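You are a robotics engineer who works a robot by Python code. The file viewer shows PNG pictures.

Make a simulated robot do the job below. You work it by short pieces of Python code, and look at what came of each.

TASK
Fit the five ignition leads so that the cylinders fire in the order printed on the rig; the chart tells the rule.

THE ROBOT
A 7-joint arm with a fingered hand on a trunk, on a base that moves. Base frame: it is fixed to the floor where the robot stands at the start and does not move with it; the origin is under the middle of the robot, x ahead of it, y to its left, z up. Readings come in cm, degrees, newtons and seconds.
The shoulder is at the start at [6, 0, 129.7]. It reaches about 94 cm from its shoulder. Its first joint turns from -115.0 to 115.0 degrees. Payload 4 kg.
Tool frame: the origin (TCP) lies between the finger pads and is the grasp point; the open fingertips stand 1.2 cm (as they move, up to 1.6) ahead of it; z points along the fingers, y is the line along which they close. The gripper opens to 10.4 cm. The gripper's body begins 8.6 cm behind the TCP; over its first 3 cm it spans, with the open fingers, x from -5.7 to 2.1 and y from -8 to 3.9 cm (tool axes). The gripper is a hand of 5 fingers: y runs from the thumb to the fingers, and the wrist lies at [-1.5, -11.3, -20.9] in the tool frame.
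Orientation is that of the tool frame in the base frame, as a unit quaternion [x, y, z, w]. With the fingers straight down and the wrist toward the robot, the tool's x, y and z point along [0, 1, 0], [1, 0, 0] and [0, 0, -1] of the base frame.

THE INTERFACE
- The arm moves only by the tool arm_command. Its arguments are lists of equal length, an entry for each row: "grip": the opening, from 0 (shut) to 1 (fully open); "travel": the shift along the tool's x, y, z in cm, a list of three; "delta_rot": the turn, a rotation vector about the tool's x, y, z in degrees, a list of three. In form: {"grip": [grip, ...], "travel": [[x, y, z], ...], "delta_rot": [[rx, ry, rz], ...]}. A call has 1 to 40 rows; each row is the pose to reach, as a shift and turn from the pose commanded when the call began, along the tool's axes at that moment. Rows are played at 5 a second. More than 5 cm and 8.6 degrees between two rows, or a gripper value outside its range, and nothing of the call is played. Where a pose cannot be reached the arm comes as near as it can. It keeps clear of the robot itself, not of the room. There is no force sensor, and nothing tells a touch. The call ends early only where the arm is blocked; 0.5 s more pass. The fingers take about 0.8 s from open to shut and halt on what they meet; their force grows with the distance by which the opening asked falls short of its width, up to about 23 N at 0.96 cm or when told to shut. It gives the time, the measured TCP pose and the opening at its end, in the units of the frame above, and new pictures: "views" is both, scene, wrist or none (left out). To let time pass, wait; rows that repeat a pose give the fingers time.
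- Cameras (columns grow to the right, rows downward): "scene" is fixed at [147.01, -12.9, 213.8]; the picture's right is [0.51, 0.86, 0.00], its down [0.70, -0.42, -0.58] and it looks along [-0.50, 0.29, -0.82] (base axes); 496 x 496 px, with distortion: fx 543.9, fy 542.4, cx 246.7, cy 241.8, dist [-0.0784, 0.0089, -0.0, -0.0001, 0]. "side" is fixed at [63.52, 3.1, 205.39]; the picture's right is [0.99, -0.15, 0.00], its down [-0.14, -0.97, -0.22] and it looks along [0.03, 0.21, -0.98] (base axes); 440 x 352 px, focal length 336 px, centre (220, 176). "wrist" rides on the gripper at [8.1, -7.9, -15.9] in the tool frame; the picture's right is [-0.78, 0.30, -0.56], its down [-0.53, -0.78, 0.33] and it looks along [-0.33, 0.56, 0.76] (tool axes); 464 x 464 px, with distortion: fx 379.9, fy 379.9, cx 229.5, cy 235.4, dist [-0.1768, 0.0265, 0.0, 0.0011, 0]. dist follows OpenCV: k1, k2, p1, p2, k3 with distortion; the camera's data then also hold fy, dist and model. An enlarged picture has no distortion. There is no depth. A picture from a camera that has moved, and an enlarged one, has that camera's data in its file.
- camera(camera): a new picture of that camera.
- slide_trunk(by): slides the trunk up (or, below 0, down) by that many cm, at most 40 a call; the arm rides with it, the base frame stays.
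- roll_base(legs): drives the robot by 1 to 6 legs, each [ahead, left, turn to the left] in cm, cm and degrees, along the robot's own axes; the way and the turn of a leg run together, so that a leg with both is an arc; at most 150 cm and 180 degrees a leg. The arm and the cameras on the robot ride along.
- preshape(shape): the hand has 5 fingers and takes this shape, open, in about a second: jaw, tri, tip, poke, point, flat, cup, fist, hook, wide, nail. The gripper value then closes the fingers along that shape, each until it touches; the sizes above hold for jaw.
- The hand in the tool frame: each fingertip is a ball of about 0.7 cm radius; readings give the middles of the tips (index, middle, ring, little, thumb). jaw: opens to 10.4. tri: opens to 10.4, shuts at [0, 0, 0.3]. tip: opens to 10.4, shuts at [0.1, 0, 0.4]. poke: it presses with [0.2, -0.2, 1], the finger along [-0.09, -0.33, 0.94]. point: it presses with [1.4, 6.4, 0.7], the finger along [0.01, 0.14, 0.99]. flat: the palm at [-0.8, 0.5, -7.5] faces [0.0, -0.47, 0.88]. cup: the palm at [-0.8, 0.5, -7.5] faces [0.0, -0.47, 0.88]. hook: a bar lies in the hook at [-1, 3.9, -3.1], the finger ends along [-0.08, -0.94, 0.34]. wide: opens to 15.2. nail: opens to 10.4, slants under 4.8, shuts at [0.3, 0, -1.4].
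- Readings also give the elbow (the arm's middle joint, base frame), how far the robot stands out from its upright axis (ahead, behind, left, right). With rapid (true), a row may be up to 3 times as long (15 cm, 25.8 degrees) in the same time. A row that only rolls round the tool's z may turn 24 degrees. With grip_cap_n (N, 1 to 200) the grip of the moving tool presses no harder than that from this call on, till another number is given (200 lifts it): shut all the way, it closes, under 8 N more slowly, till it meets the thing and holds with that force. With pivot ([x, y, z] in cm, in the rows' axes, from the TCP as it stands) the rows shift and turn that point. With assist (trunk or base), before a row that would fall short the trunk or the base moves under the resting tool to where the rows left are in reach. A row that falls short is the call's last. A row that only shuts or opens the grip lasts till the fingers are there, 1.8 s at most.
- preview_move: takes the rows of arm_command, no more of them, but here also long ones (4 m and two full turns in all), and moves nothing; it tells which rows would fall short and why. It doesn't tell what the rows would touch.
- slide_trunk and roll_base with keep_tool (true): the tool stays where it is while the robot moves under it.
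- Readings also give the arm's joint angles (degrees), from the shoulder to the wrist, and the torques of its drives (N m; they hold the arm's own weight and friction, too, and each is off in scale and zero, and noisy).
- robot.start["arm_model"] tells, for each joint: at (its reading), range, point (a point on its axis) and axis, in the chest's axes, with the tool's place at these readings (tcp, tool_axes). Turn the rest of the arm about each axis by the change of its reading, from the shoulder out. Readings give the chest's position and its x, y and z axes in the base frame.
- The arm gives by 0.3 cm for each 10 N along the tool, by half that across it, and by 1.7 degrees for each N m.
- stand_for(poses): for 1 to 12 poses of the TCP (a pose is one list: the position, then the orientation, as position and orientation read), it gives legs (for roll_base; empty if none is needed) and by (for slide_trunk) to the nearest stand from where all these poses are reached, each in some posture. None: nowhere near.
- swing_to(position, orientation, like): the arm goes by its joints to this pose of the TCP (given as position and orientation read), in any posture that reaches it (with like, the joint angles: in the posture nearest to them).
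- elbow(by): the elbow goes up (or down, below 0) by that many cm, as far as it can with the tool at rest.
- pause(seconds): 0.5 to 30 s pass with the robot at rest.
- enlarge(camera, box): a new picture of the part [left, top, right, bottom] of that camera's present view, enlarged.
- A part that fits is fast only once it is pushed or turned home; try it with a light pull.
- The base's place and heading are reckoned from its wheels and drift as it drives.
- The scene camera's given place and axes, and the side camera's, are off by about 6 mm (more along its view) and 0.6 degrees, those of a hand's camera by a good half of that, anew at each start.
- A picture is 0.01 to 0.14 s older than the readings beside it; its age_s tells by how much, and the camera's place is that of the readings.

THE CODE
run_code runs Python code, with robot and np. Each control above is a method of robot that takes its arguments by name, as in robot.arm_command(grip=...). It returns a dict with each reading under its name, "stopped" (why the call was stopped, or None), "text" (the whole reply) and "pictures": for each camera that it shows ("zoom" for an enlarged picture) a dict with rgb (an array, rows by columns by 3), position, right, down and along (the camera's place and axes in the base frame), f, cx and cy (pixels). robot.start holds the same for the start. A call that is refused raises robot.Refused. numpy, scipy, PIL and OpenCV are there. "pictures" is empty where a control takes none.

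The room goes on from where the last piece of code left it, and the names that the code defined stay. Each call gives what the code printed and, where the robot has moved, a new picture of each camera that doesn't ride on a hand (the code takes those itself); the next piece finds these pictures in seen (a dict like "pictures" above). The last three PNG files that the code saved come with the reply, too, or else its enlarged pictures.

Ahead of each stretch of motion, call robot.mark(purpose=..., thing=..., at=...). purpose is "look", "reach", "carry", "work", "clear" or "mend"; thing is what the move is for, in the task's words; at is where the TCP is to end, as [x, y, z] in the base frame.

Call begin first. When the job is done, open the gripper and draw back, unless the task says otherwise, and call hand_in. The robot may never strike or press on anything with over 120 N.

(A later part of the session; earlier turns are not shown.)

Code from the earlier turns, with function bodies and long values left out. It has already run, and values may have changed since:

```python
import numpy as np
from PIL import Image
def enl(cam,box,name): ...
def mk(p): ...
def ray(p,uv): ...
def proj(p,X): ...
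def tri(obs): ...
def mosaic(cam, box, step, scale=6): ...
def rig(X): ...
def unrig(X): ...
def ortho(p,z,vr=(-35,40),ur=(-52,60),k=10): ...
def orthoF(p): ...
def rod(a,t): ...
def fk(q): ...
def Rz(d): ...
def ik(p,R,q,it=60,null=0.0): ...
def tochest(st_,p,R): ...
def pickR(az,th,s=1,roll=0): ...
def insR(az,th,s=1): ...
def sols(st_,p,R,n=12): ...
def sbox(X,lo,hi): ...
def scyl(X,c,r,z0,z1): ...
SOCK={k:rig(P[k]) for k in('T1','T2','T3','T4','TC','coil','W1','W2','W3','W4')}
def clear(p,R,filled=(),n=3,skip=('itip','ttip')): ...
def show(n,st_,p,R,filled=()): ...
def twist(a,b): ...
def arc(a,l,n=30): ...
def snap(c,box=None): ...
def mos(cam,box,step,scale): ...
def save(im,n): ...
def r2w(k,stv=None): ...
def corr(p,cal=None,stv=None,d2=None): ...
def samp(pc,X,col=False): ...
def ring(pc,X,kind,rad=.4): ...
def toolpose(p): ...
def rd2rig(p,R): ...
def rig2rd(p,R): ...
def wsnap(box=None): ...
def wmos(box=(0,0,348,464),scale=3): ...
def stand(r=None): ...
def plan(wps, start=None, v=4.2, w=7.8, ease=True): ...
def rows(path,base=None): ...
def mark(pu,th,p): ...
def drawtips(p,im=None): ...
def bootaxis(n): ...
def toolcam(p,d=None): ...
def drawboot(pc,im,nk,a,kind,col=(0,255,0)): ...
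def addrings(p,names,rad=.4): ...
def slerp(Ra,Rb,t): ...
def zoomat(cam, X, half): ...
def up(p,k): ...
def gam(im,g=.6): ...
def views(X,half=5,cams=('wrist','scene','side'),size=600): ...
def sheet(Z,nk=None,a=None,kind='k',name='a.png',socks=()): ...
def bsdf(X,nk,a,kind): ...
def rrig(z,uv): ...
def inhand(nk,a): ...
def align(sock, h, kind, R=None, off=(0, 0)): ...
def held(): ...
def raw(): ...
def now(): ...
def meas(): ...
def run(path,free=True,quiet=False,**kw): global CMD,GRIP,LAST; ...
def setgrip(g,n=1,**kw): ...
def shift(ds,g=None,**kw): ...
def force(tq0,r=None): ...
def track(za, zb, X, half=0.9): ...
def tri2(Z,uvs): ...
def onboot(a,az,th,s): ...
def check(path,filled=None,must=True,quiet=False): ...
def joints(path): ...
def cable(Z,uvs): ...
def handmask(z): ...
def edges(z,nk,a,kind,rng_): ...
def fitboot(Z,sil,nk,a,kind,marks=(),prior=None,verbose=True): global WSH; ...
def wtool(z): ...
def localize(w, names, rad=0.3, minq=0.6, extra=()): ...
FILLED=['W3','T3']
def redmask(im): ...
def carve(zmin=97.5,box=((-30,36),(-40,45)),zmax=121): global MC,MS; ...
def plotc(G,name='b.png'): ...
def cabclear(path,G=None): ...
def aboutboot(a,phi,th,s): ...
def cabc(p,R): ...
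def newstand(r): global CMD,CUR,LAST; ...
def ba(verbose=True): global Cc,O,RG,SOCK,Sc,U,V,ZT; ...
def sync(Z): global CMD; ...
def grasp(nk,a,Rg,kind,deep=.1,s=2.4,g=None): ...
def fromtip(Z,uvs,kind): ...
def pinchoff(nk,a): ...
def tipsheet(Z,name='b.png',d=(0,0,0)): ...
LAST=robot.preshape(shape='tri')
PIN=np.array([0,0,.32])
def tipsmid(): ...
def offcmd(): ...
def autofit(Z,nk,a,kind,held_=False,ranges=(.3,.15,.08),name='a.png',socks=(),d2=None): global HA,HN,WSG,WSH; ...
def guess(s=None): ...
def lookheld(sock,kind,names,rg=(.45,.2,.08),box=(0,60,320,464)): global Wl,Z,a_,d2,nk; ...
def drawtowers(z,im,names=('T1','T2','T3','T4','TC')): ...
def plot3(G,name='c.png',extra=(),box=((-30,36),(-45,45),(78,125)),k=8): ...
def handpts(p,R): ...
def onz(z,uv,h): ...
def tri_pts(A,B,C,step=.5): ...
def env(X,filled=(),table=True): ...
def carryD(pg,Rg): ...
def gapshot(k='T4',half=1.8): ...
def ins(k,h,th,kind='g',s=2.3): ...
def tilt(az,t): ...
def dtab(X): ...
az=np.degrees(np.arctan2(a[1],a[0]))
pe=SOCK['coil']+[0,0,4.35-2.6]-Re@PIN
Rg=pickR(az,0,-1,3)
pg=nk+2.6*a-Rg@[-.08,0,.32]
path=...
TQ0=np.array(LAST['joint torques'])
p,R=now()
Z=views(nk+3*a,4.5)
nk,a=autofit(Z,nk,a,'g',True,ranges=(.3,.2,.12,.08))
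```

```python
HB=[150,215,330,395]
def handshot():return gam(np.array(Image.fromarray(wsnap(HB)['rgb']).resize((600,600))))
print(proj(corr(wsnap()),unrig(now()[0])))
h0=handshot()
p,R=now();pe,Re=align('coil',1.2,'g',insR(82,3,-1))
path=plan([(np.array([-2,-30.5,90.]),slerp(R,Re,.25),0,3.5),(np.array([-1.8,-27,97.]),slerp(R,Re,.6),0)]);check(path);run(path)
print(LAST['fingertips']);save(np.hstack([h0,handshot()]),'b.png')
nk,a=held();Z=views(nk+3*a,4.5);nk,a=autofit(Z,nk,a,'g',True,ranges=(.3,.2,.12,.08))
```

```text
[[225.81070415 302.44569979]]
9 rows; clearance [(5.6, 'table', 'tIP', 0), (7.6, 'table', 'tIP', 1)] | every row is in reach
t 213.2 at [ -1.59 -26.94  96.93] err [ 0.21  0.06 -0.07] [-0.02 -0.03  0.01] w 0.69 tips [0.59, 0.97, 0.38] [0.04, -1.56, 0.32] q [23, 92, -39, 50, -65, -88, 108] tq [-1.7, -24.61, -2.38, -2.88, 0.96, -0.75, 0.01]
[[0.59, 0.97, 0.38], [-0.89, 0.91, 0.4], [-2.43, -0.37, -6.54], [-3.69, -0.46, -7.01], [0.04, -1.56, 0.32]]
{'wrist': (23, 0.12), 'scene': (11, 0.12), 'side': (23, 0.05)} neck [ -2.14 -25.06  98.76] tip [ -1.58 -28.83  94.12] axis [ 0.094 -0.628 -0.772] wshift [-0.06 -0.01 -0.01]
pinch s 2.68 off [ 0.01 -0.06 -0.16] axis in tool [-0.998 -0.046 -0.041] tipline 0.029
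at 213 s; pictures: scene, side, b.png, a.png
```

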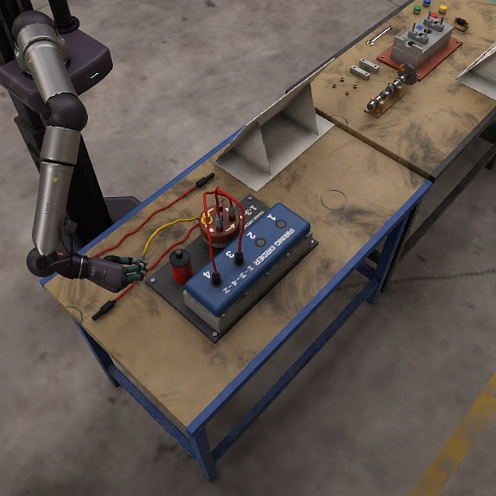

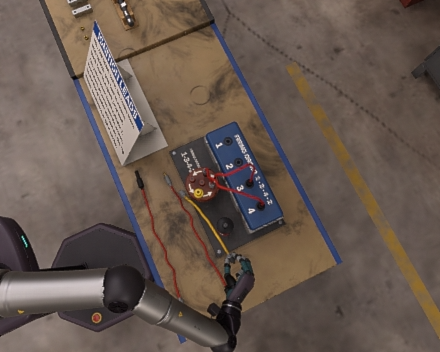

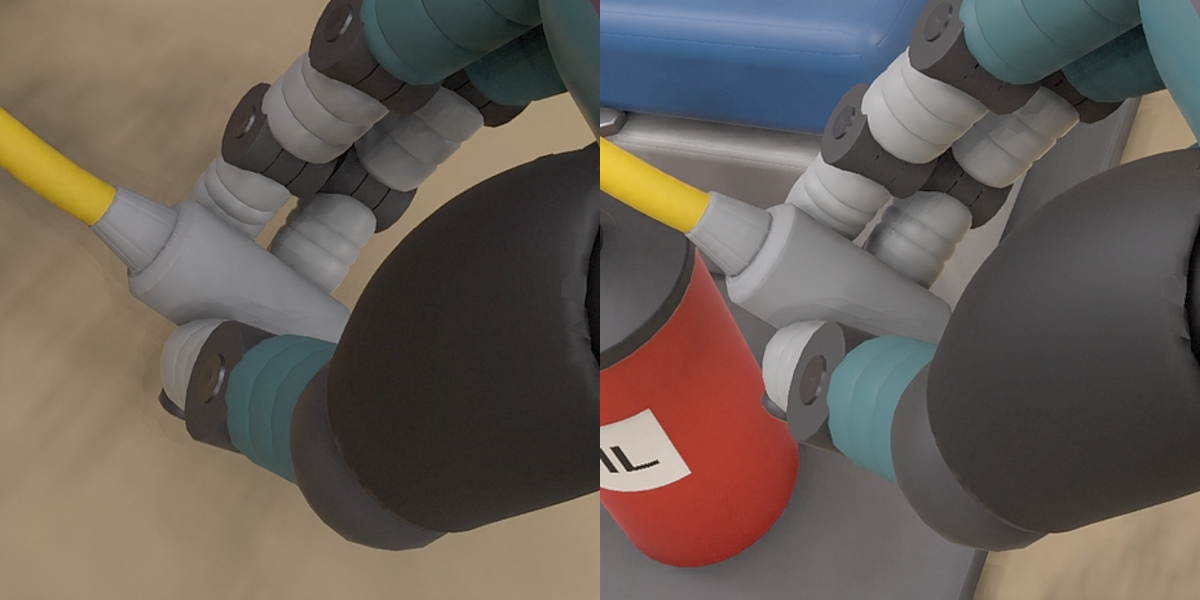

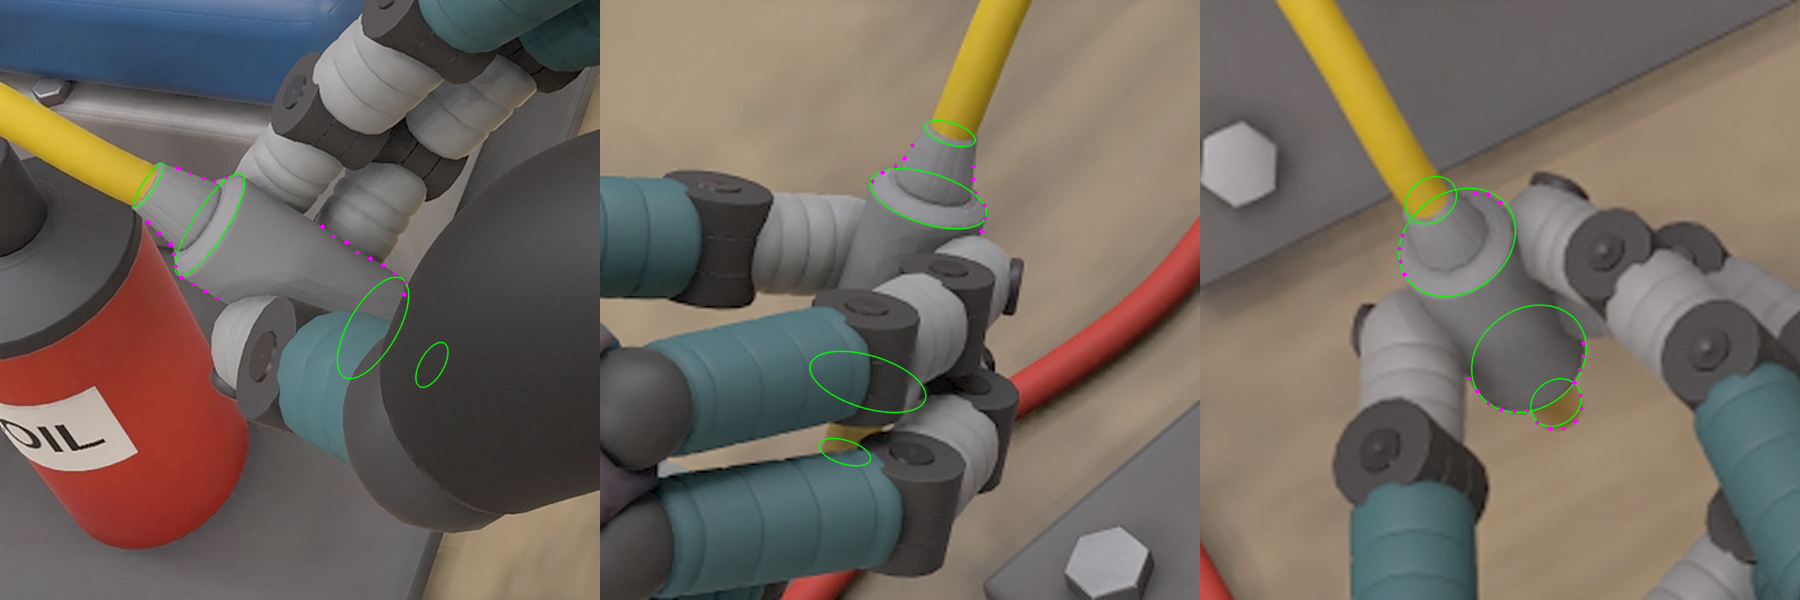

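```python
p,R=now();pe,Re=align('coil',1.0,'g',insR(82,-3,-1));print(clear(pe-[0,0,2.9],Re,FILLED,3))
path=plan([(pe+[-.8,-4,2],slerp(R,Re,.7),0),(pe+[0,-.3,.8],Re,0,3),(pe,Re,0,1.5)]);check(path);run(path);TQ0=np.array(LAST['joint torques'])
print(LAST['fingertips']);save(np.hstack([h0,handshot()]),'b.png')
nk,a=held();Z=views(nk+4*a,4.5);nk,a=autofit(Z,nk,a,'g',True,ranges=(.3,.2,.12,.08),socks=('coil',))
```

```text
[(0.4, 'coilb', 'rD'), (1.8, 'coil', 'mD'), (3.7, 'cover', 'mP')]
8 rows; clearance [(1.7, 'coilb', 'lD', 7), (1.9, 'coilb', 'lD', 6)] | every row is in reach
t 215.3 at [  1.13 -16.77  98.52] err [-0.    0.09  0.1 ] [ 0.01 -0.02 -0.04] w 0.61 tips [1.0, 0.97, 0.4] [-0.12, -1.49, 0.26] q [22, 100, -20, 47, -55, -94, 127] tq [-1.7, -22.75, -0.83, -3.92, 0.83, -1.07, 0.08]
[[1.0, 0.97, 0.4], [-0.9, 1.09, 0.38], [-2.43, -0.37, -6.54], [-3.69, -0.46, -7.01], [-0.12, -1.49, 0.26]]
{'wrist': (25, 0.11), 'scene': (14, 0.13), 'side': (12, 0.09)} neck [  0.74 -16.16 101.15] tip [  1.29 -16.83  95.21] axis [ 0.093 -0.111 -0.989] wshift [-0.01 -0.02 -0.01]
tip - coil [ 0.29 -0.34  1.18]
pinch s 2.77 off [ 0.01 -0.08 -0.09] axis in tool [-0.989  0.062 -0.137] tipline -0.012
at 219 s; pictures: scene, side, b.png, a.png
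```

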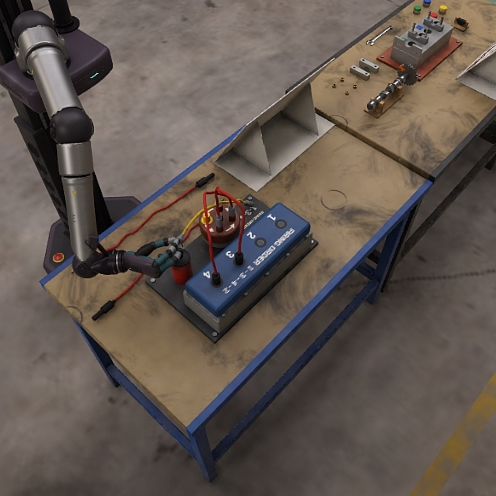

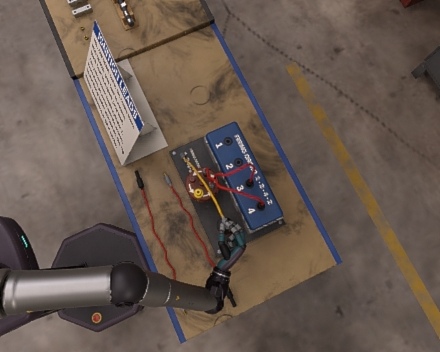

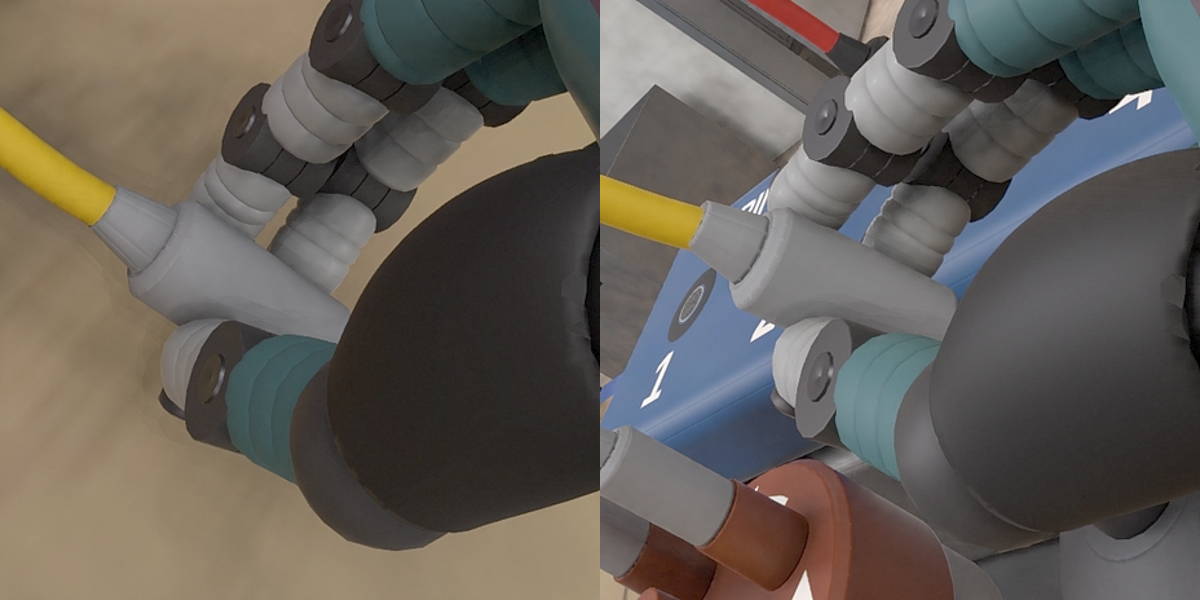

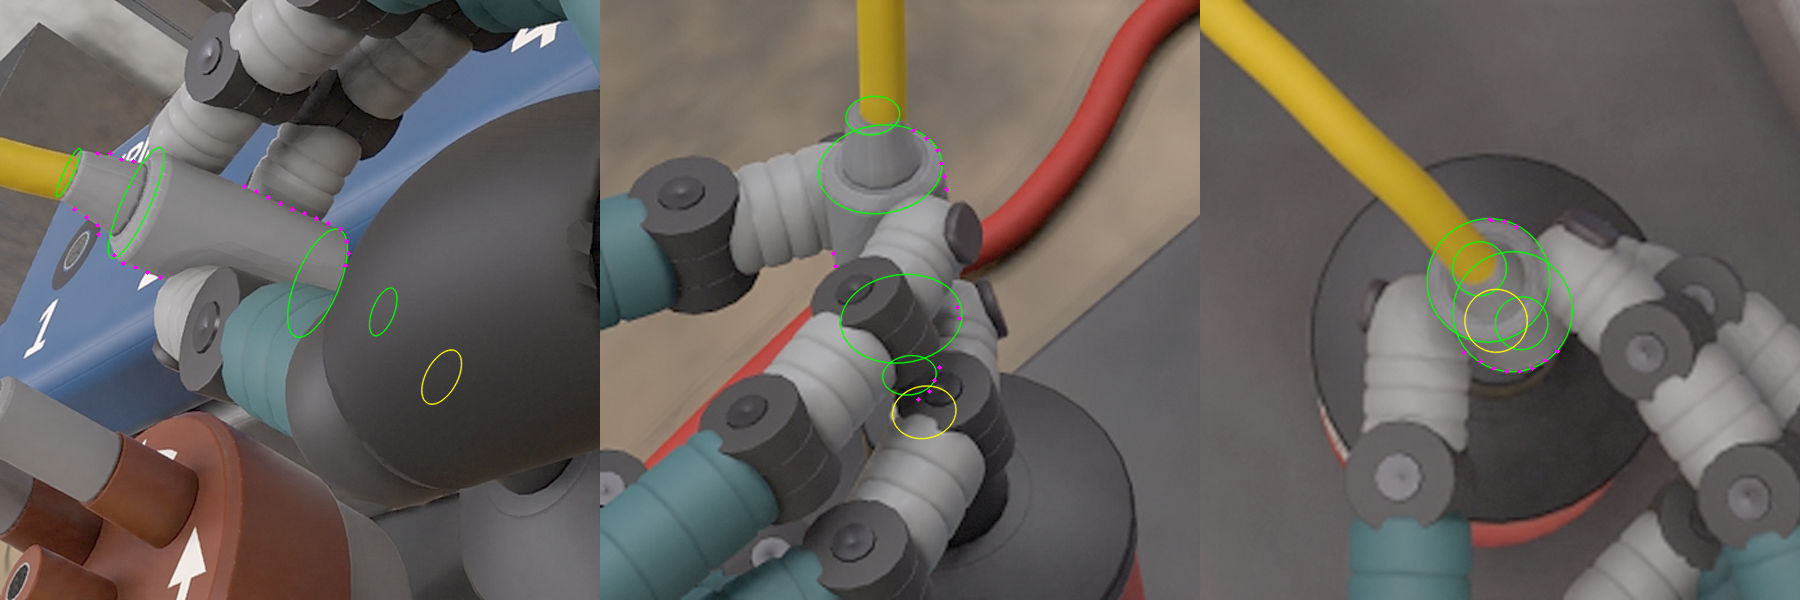

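```python
pe,Re=align('coil',.25,'g');p,R=now();print(pe-p,clear(pe-[0,0,2.1],Re,FILLED,3))
mark('work','yellow lead into the coil',pe-[0,0,2])
run([(p+.5*(pe-p)+[0,0,.2],slerp(R,Re,.6),0),(pe+[0,0,.1],Re,0),(pe,Re,0)],free=False)
nk,a=held();Z=views(nk+4*a,4.5);nk,a=autofit(Z,nk,a,'g',True,ranges=(.25,.12),socks=('coil',));print(force(TQ0))
```

```text
[ 0.0098245  -0.02042376 -0.9477839 ] [(-0.1, 'coilb', 'rD'), (1.6, 'coil', 'mD'), (3.6, 'cover', 'mP')]
t 220.5 at [  1.17 -16.84  97.44] err [ 0.04  0.02 -0.06] [-0.06  0.23  0.11] w 0.47 tips [0.84, 0.47, 0.35] [0.15, -1.17, 0.31] q [23, 102, -18, 44, -56, -93, 134] tq [-1.83, -23.62, 0.05, -3.46, 0.78, -1.09, 0.06]
{'wrist': (21, 0.35), 'scene': (10, 0.47), 'side': (6, 0.12)} neck [  1.15 -16.23 100.27] tip [  1.06 -16.49  94.28] axis [-0.015 -0.045 -0.999] wshift [-0.    0.06 -0.01]
tip - coil [ 0.06 -0.01  0.24]
pinch s 2.74 off [-0.01  0.03  0.08] axis in tool [-0.982  0.057 -0.182] tipline 0.189
[-0.1 -0.5 -0.1]
at 221 s; pictures: scene, side, a.png
```

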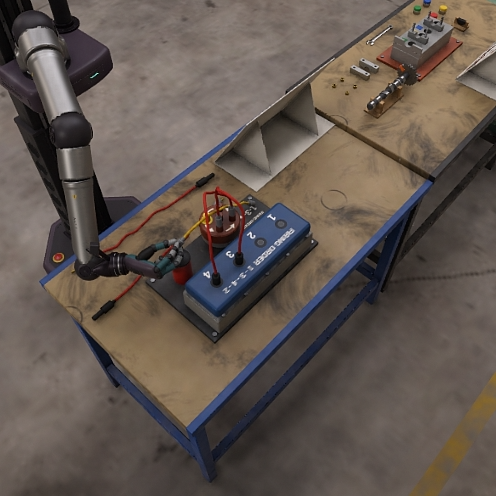

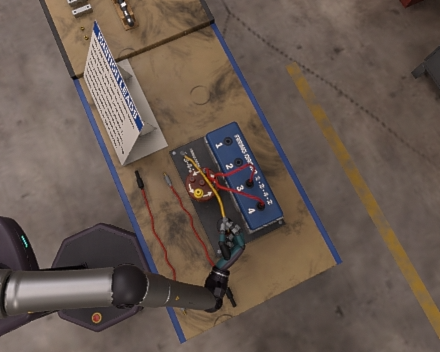

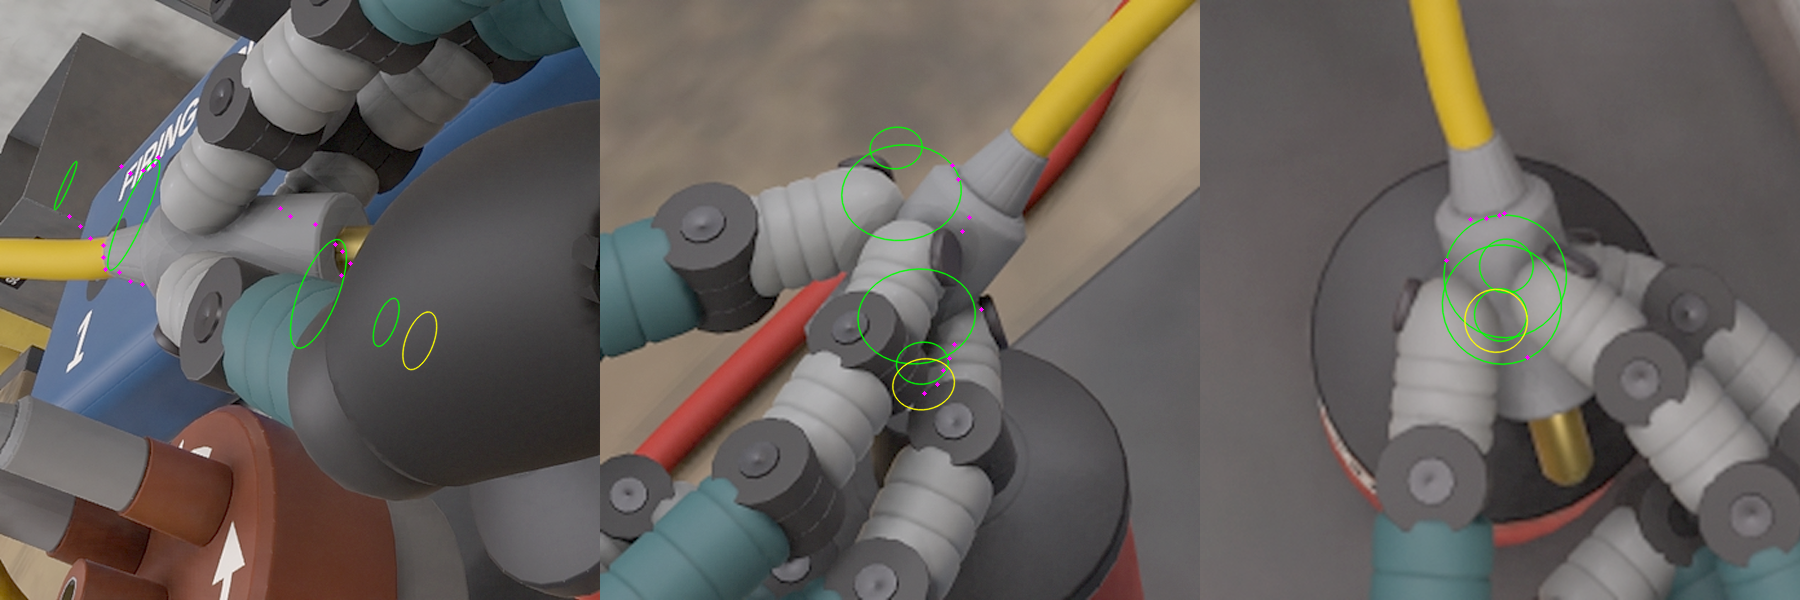

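```python
Zc=views(np.array([-2,-3,93.]),19,cams=('scene','side'),size=950);sheet(Zc,name='a.png')
Z=views(SOCK['coil']+[0,0,3],5,cams=('scene','side'),size=700);sheet(Z,name='b.png')
save(np.hstack([handshot(),gam(np.array(Image.fromarray(wsnap()['rgb']).resize((600,600))))]),'c.png')
```

```text
at 221 s; pictures: a.png, b.png, c.png
```

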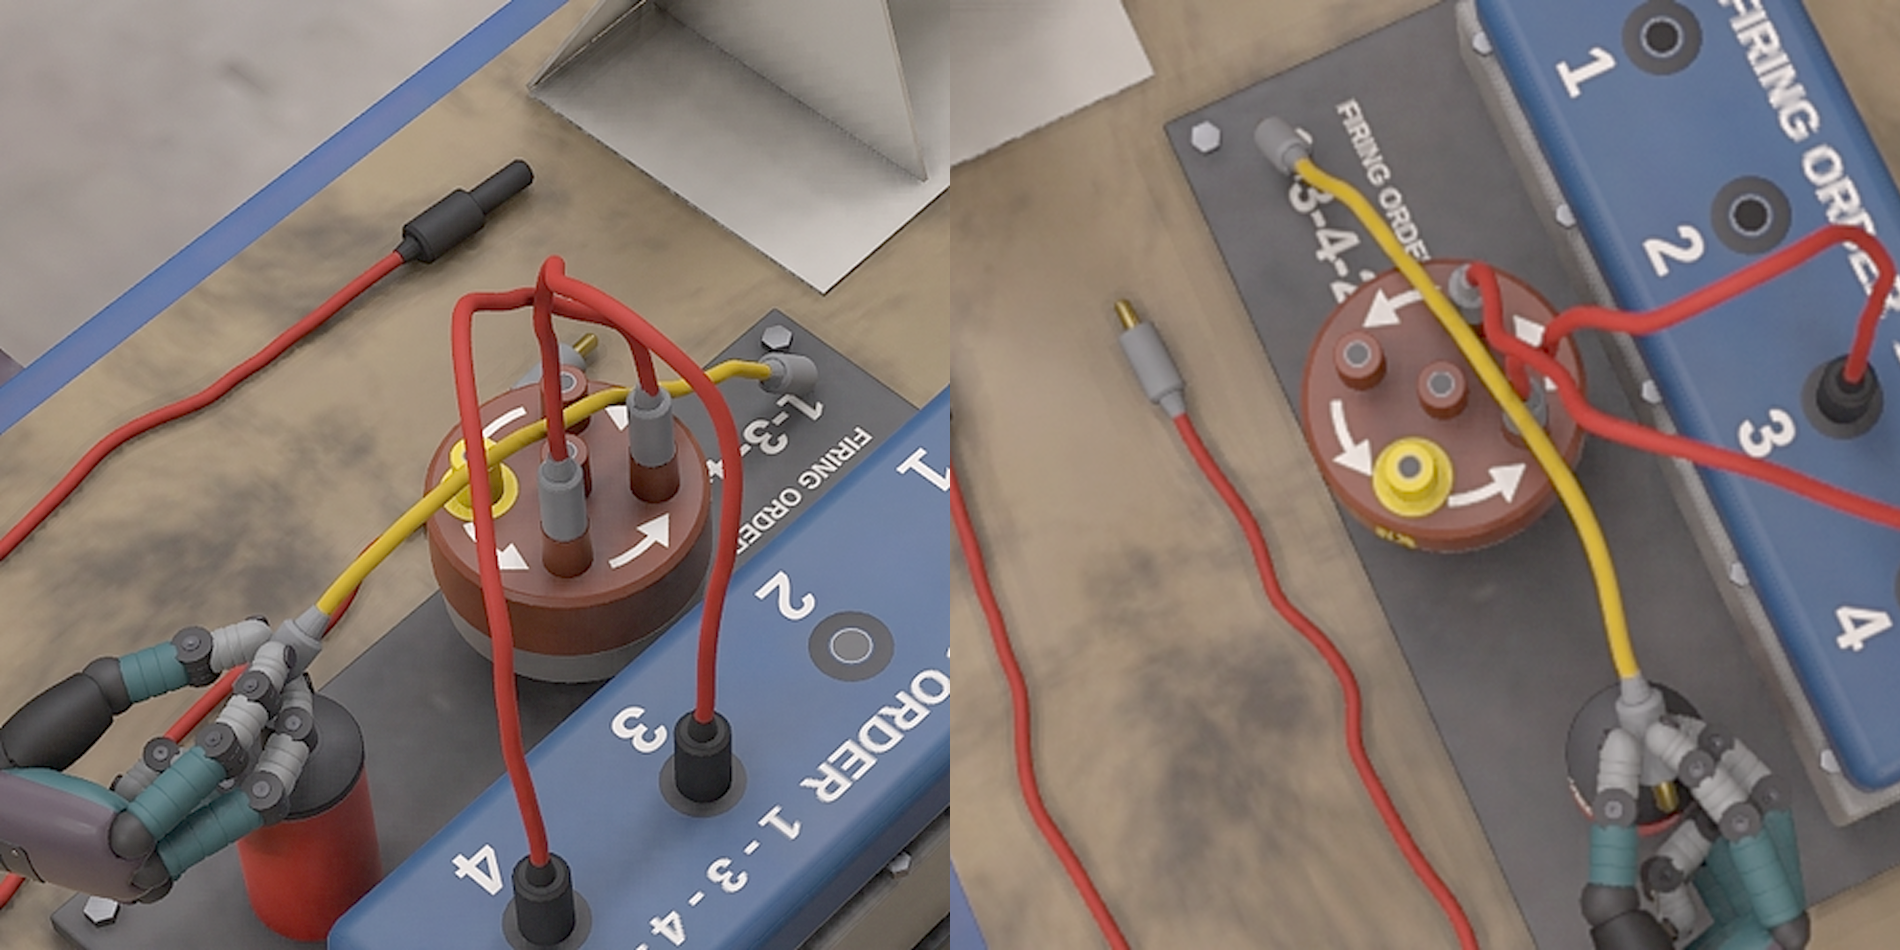

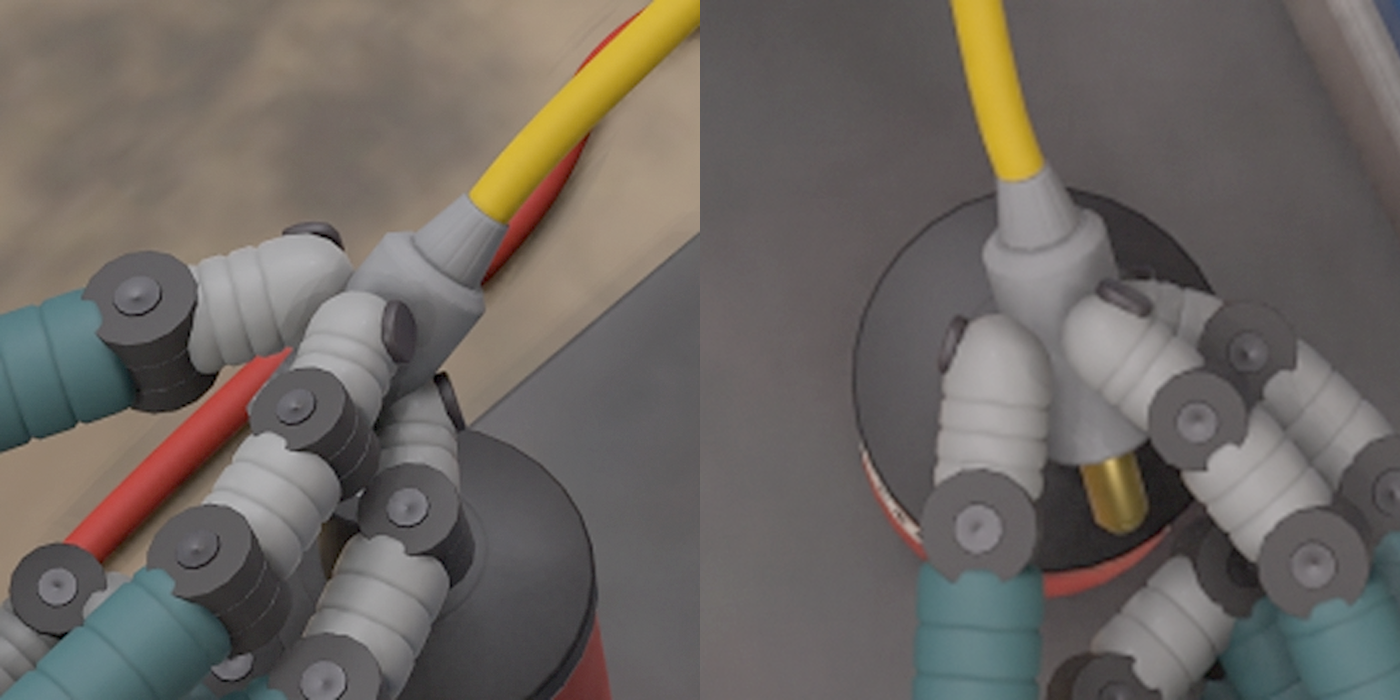

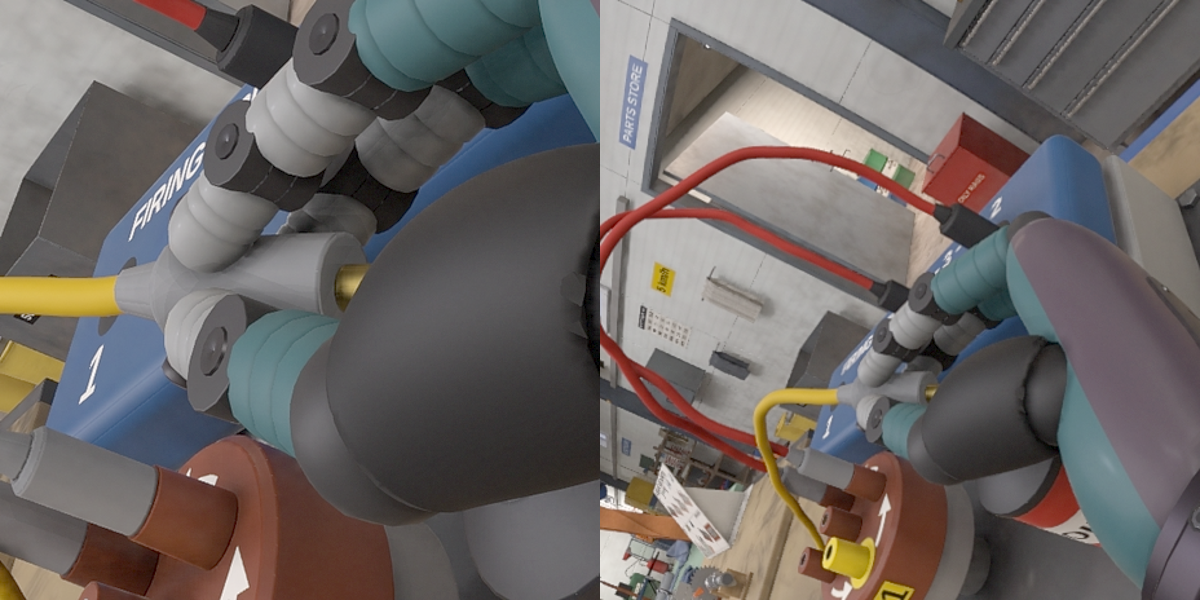

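```python
nk,e=tri2(Z,{'scene':(490,208),'side':(321,172)});print(nk,e)
c,d=rrig(Z['side'],(420,525));ts=np.arange(90,130,.01);X=c+ts[:,None]*d;dd=np.linalg.norm(X-nk,axis=1);X=X[(np.abs(dd-5.85)<.01)&(X[:,2]<nk[2])][0];a=(X-nk)/np.linalg.norm(X-nk);print(X,a)
nk,a=autofit(views(nk+3*a,4.5),nk,a,'g',ranges=(.3,.15,.08))
p,R=now();HN,HA=R.T@(nk-p),R.T@a;print(HN,HA)
n1,e=tri2(Zc,{'scene':(765,371),'side':(352,167)});print('Y1 neck',n1,e)
R2=insR(84,10,-1);p2=np.array([-.3,-23.5,92.6])-R2@HN;print(p2,R2@HA)
path=plan([(p+[-.8,-4,-.7],slerp(R,R2,.35),0,2.5),(p2+[-.5,.5,1.5],slerp(R,R2,.85),0,2.5),(p2,R2,0,1.5)]);check(path,must=False)
for p_,R_,g in path:print(p_.round(1),(p_+R_@HN).round(1),clear(p_,R_,FILLED,2,skip=()))
```

```text
[  1.60706812 -14.17743838  98.66239786] [0.07, 0.07]
[  0.87065811 -19.1747707   95.72544414] [-0.12603161 -0.85525974 -0.50263984]
{'wrist': (11, 0.12), 'scene': (18, 0.18), 'side': (31, 0.07)} neck [  1.61 -14.24  98.64] tip [  0.96 -19.23  95.37] axis [-0.108 -0.832 -0.545] wshift [ 0.01 -0.01  0.05]
[0.7657703  0.03027133 2.79647078] [-0.42192476  0.04140344 -0.90568496]
Y1 neck [-1.15102498 13.05708119 85.75489607] [0.06, 0.06]
[ -0.63187507 -26.36798143  92.33146553] [-0.05971341 -0.96423245 -0.25824423]
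8 rows; clearance [(1.6, 'coilb', 'lD', 0), (3.7, 'coilb', 'rD', 1)] | would fall short: row 8 (row 8: the arm would meet the robot's body; short by 0.3 cm and 0.0 degrees; the last pose is in reach with the trunk moved by -10.0 cm; with assist the robot looks for a place from which the rows are in reach)
[  1.  -17.9  97.4] [  1.4 -15.2  98.5] [(1.6, 'coilb', 'lD'), (2.9, 'coil', 'mD')]
[  0.6 -19.9  97.1] [  1.  -17.1  98. ] [(3.4, 'coil', 'ttip'), (3.7, 'coilb', 'rD')]
[  0.1 -21.8  96.5] [  0.5 -19.   97.3] [(4.4, 'coilb', 'ttip'), (4.5, 'coil', 'ttip')]
[ -0.5 -23.6  95.7] [ -0.1 -20.8  96.4] [(5.1, 'coilb', 'ttip'), (5.8, 'coil', 'itip')]
[ -1.  -25.2  94.6] [ -0.7 -22.4  95.1] [(5.8, 'coilb', 'itip'), (7.0, 'coil', 'itip')]
[ -1.  -26.1  93.3] [ -0.7 -23.3  93.6] [(6.1, 'coilb', 'itip'), (7.8, 'coil', 'itip')]
[ -0.7 -26.3  92.6] [ -0.4 -23.4  92.9] [(6.1, 'coilb', 'itip'), (7.7, 'table', 'lP')]
[ -0.6 -26.4  92.3] [ -0.3 -23.5  92.6] [(6.1, 'coilb', 'itip'), (7.4, 'table', 'lP')]
at 221 s; pictures: scene, side, a.png
```

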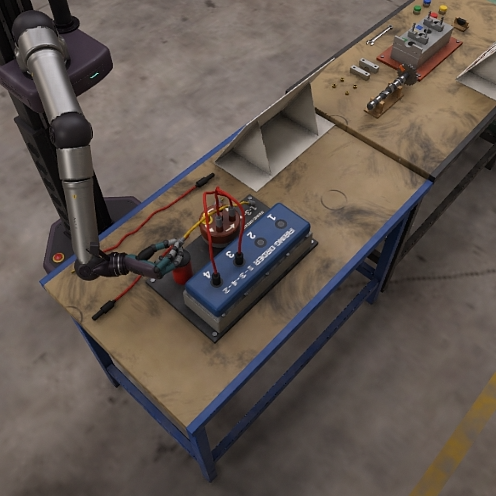

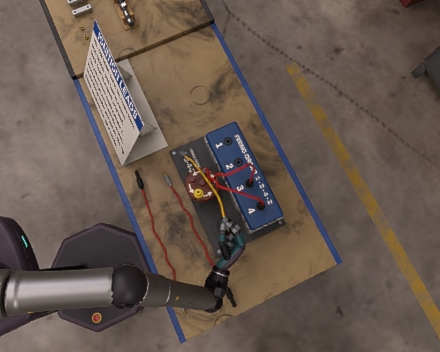

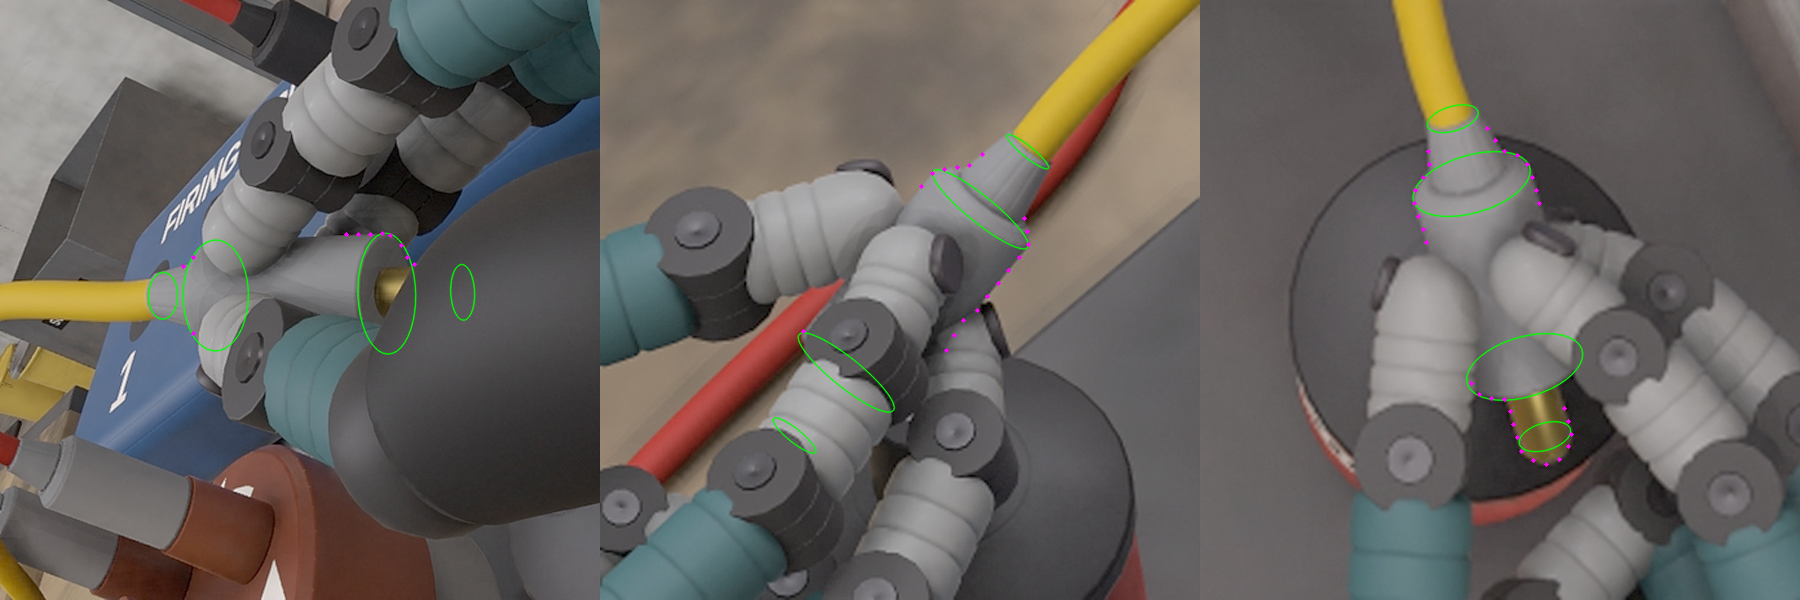

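```python
R2=insR(80,24,-1);p2=np.array([-.3,-23.3,92.6])-R2@HN;print(p2,R2@HA)
path=plan([(p+[-.8,-4,-.7],slerp(R,R2,.35),0,2.5),(p2+[-.5,.5,1.5],slerp(R,R2,.85),0,2.5),(p2,R2,0,1.5)]);check(path,must=False);print(joints(path)[-1].round())
at=tilt(-90,68);nt=np.array([-.3,-23.2,91.8])
for phi in(-90,-70,-50,-30,30,50,70,90):
    Rg=aboutboot(at,phi,25,1);pg=nt+2.4*at-Rg@PIN;print(phi,Rg[:,2].round(2),end=' ');show('',stand(),pg,Rg,FILLED)
for h in(-20,0,20,40,60):show(h,stand(),*ins('coil',h,25),FILLED)
```

```text
[ -0.82751664 -26.11736989  93.03786116] [-0.13269952 -0.99100927 -0.01707218]
8 rows; clearance [(1.6, 'coilb', 'lD', 0), (3.9, 'coilb', 'rD', 1)] | every row is in reach
[ 25.  98. -33.  48. -61. -83. 120.   0.]
-90 [-0.91 -0.39 -0.16]  [(-9.3, 'cover', 'f2'), (-7.7, 'head', 'wr'), (-3.0, 'W4', 'f2')] []
-70 [-0.85 -0.28 -0.45]  [(-5.0, 'cover', 'f2'), (-2.4, 'W4', 'f1'), (-1.8, 'head', 'wr')] []
-50 [-0.69 -0.17 -0.7 ]  [(-1.0, 'W4', 'f2'), (0.2, 'cover', 'tB'), (1.8, 'coilb', 'lD')] []
-30 [-0.45 -0.1  -0.89]  [(1.4, 'W4', 'f2'), (2.4, 'coilb', 'lD'), (2.6, 'coil', 'lD')] []
30 [ 0.45 -0.1  -0.89]  [(2.6, 'coilb', 'lP'), (3.3, 'coil', 'lD'), (7.5, 'cover', 'tIP')] [(16, [-5, 90, -57, 49, 63, 74, 156]), (13, [4, 81, -27, 49, -150, -65, -15])]
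50 [ 0.69 -0.17 -0.7 ]  [(2.0, 'coilb', 'lP'), (3.4, 'coil', 'lD'), (8.0, 'plate', 'iDIP')] [(49, [43, 82, 47, 71, 115, -44, 36]), (37, [0, 74, -29, 71, -127, -39, -30])]
70 [ 0.85 -0.28 -0.45]  [(1.3, 'coilb', 'lP'), (3.2, 'coil', 'lP'), (6.9, 'plate', 'iDIP')] [(67, [16, 69, -2, 85, -80, -9, -87]), (67, [16, 69, -3, 85, -80, -10, -87])]
90 [ 0.91 -0.39 -0.16]  [(0.7, 'coilb', 'lP'), (2.6, 'coil', 'lP'), (5.7, 'plate', 'iPIP')] [(60, [-14, 85, -38, 91, -22, -43, -97]), (60, [-12, 83, -36, 91, -22, -42, -100])]
-20 [(2.4, 'coil', 'iDIP'), (3.1, 'coilb', 'iDIP'), (7.1, 'dist', 'iPIP')] [(52, [60, 92, 51, 95, -50, -25, -112]), (35, [45, 79, 32, 95, 129, 40, 92])]
0 [(2.4, 'coil', 'iDIP'), (3.1, 'coilb', 'iDIP'), (8.3, 'dist', 'iDIP')] [(51, [24, 74, -2, 84, -73, -64, -52]), (49, [23, 74, -4, 84, -71, -65, -51])]
20 [(2.4, 'coil', 'iDIP'), (3.1, 'coilb', 'iDIP'), (8.4, 'cover', 'tIP')] [(45, [33, 80, 6, 67, -106, -69, -38]), (38, [25, 80, -7, 67, -94, -77, -40])]
40 [(2.4, 'coil', 'iDIP'), (3.1, 'coilb', 'iDIP'), (7.2, 'cover', 'tIP')] [(28, [36, 91, 19, 42, -136, -84, -25]), (25, [29, 90, 1, 42, -118, -89, -29])]
60 [(2.4, 'coil', 'iDIP'), (3.1, 'coilb', 'iDIP'), (6.2, 'cover', 'tIP')] []
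at 221 s; pictures: scene, side
```

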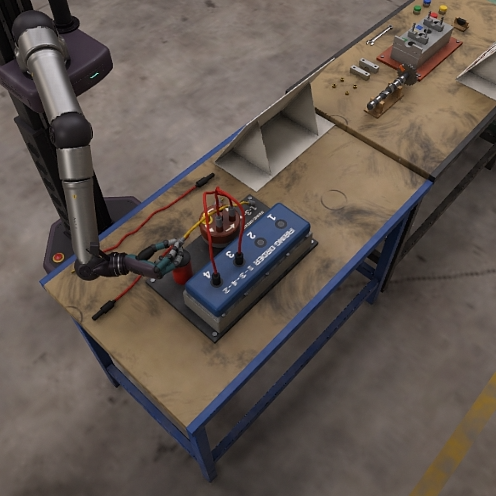

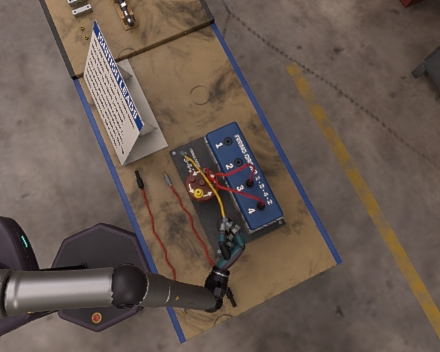

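```python
check(path);mark('mend','yellow lead, laid over cap and coil to grip it anew',p2);run(path);print(LAST['fingertips'])
Zc=views(np.array([-2,-6,91.]),23,cams=('scene','side'),size=950);sheet(Zc,name='a.png')
Z=views(np.array([0,-21,92.]),7);sheet(Z,name='b.png')
```

```text
8 rows; clearance [(1.6, 'coilb', 'lD', 0), (3.9, 'coilb', 'rD', 1)] | every row is in reach
t 222.7 at [ -0.77 -26.1   93.05] err [0.06 0.02 0.01] [0.03 0.17 0.04] w 0.44 tips [0.84, 0.47, 0.35] [0.39, -1.16, 0.33] q [24, 98, -34, 48, -60, -84, 120] tq [-0.89, -22.54, -2.42, -2.72, 0.72, -0.71, -0.07]
[[0.84, 0.47, 0.35], [-1.02, 0.88, 0.42], [-2.43, -0.37, -6.54], [-3.69, -0.46, -7.01], [0.39, -1.16, 0.33]]
at 224 s; pictures: scene, side, a.png, b.png
```

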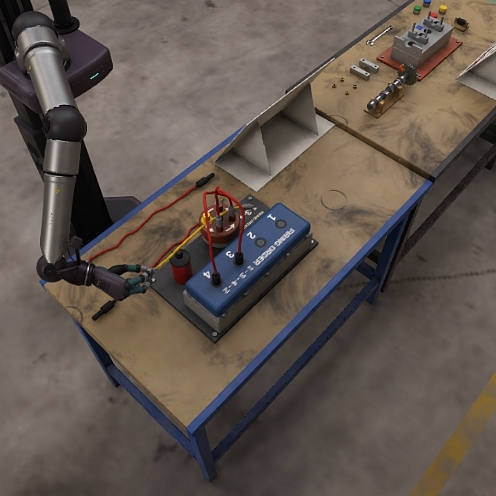

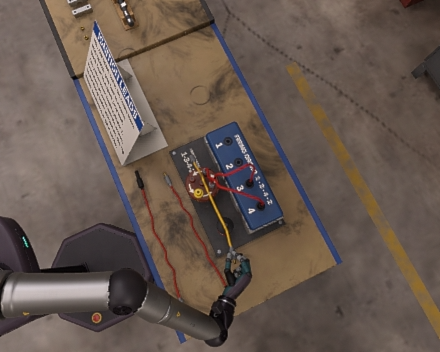

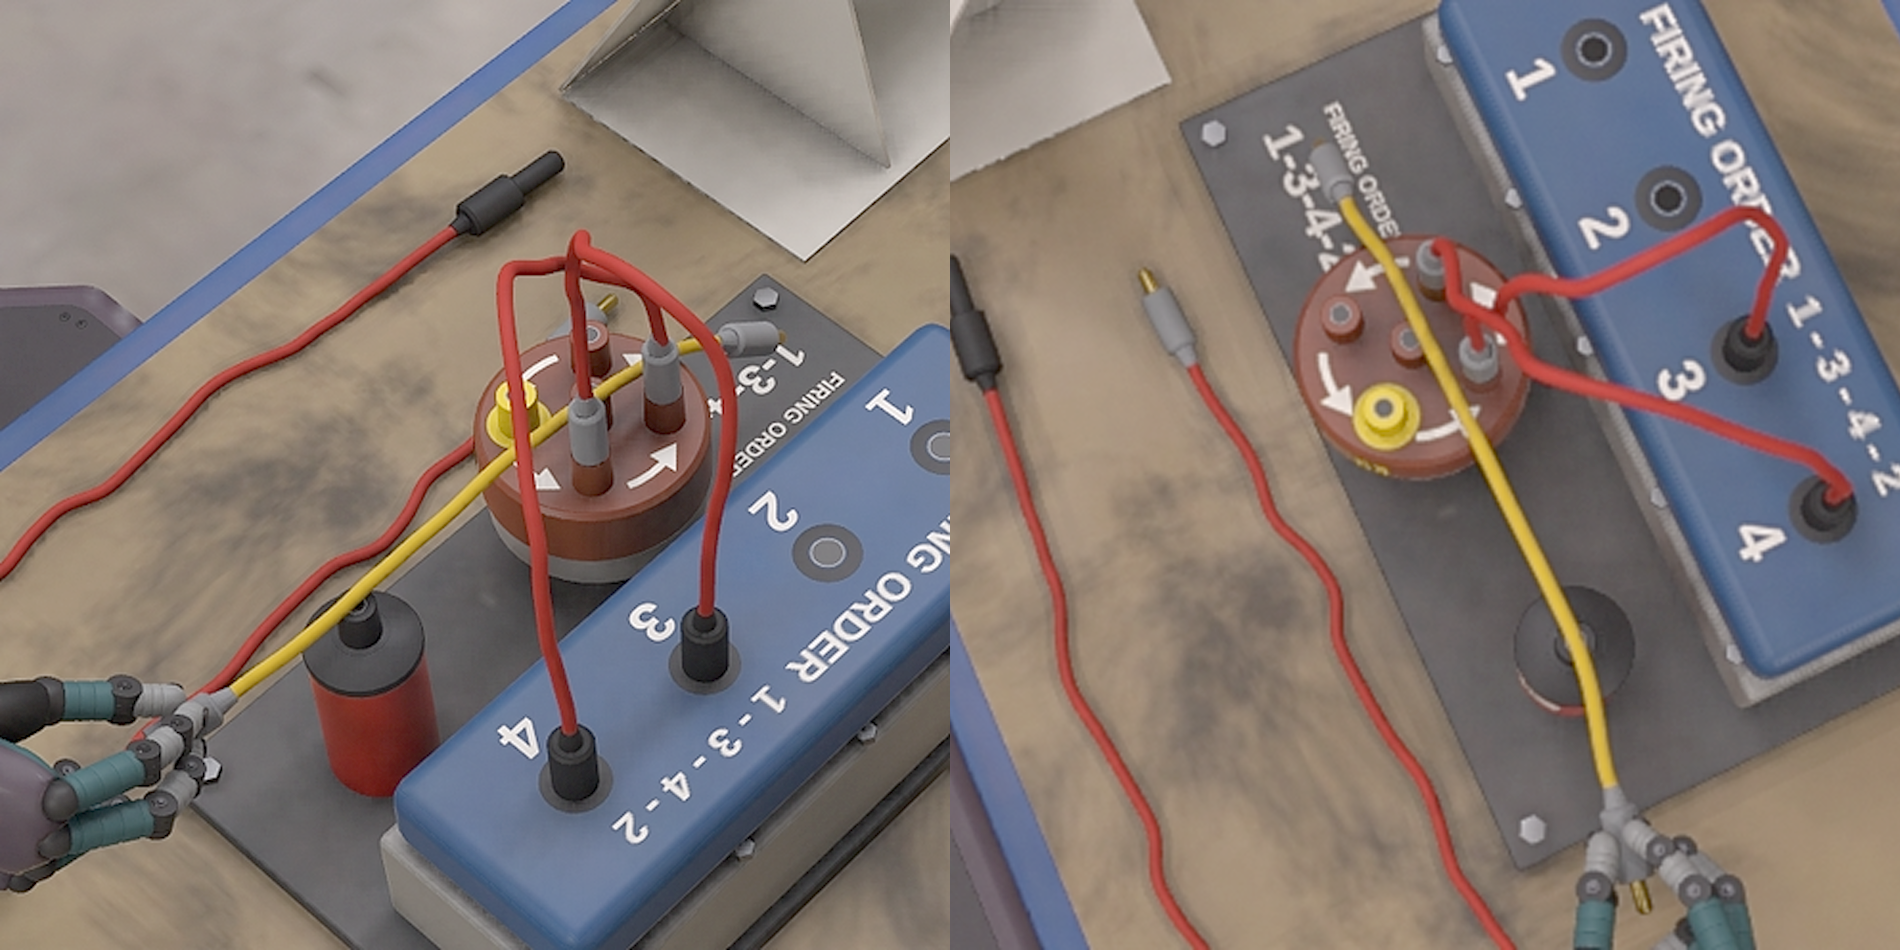

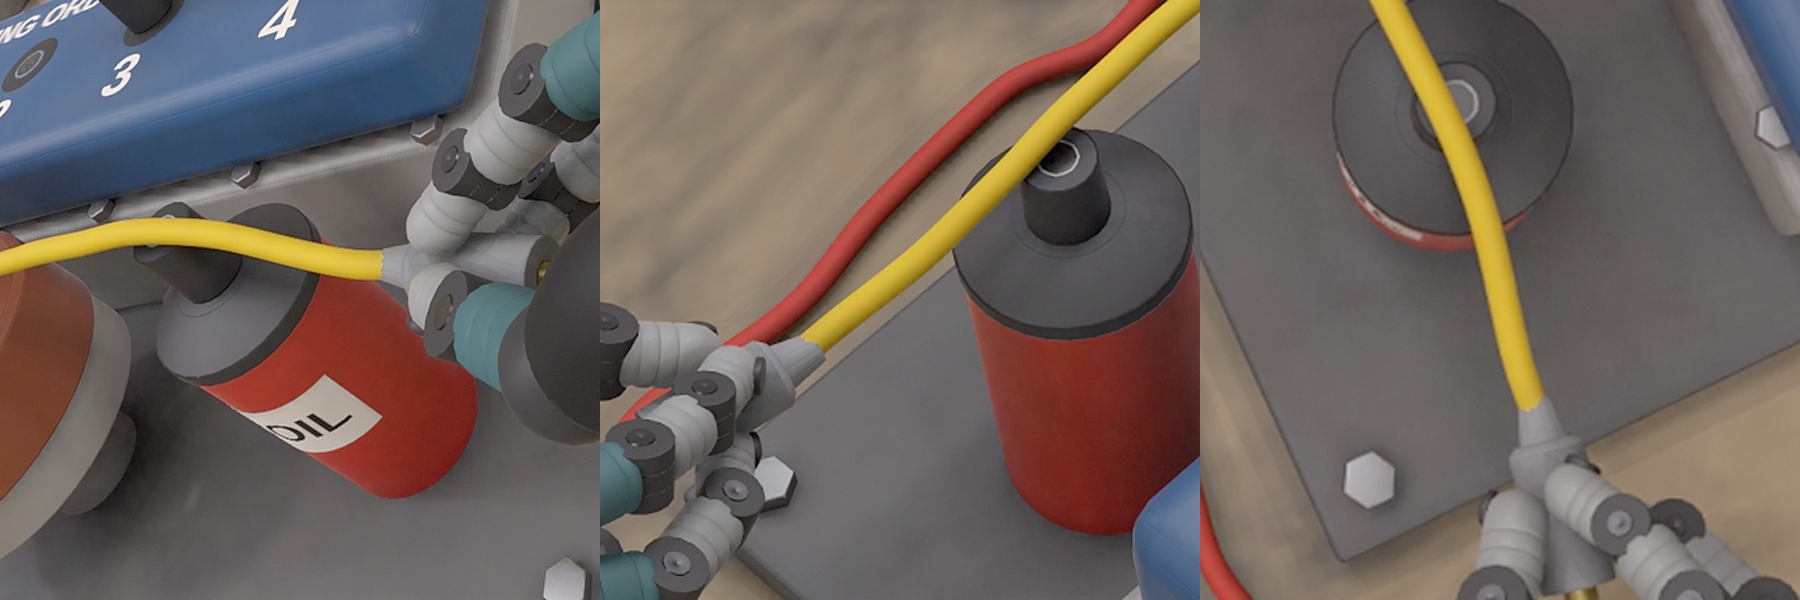

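```python
p,R=now()
run([(p,R,.1),(p,R,.17),(p,R,.25),(p,R,.36),(p+[0,-.4,1.2],R,.38),(p+[-.3,-1.2,3.2],R,.38),(p+[-.8,-1.6,4.6],R,.38)],free=False)
Zc=views(np.array([-2,-6,91.]),23,cams=('scene','side'),size=950);sheet(Zc,name='a.png')
Z=views(np.array([0,-23,90.]),7);sheet(Z,name='b.png')
```

```text
t 227.6 at [ -1.69 -27.7   97.63] err [-0.08  0.01 -0.01] [-0.    0.2  -0.11] w 3.75 tips [0.86, 2.68, 0.44] [0.01, -2.81, 0.34] q [24, 91, -35, 54, -62, -87, 121] tq [-1.15, -23.85, -2.96, -3.0, 0.67, -0.87, -0.04]
at 228 s; pictures: scene, side, a.png, b.png
```

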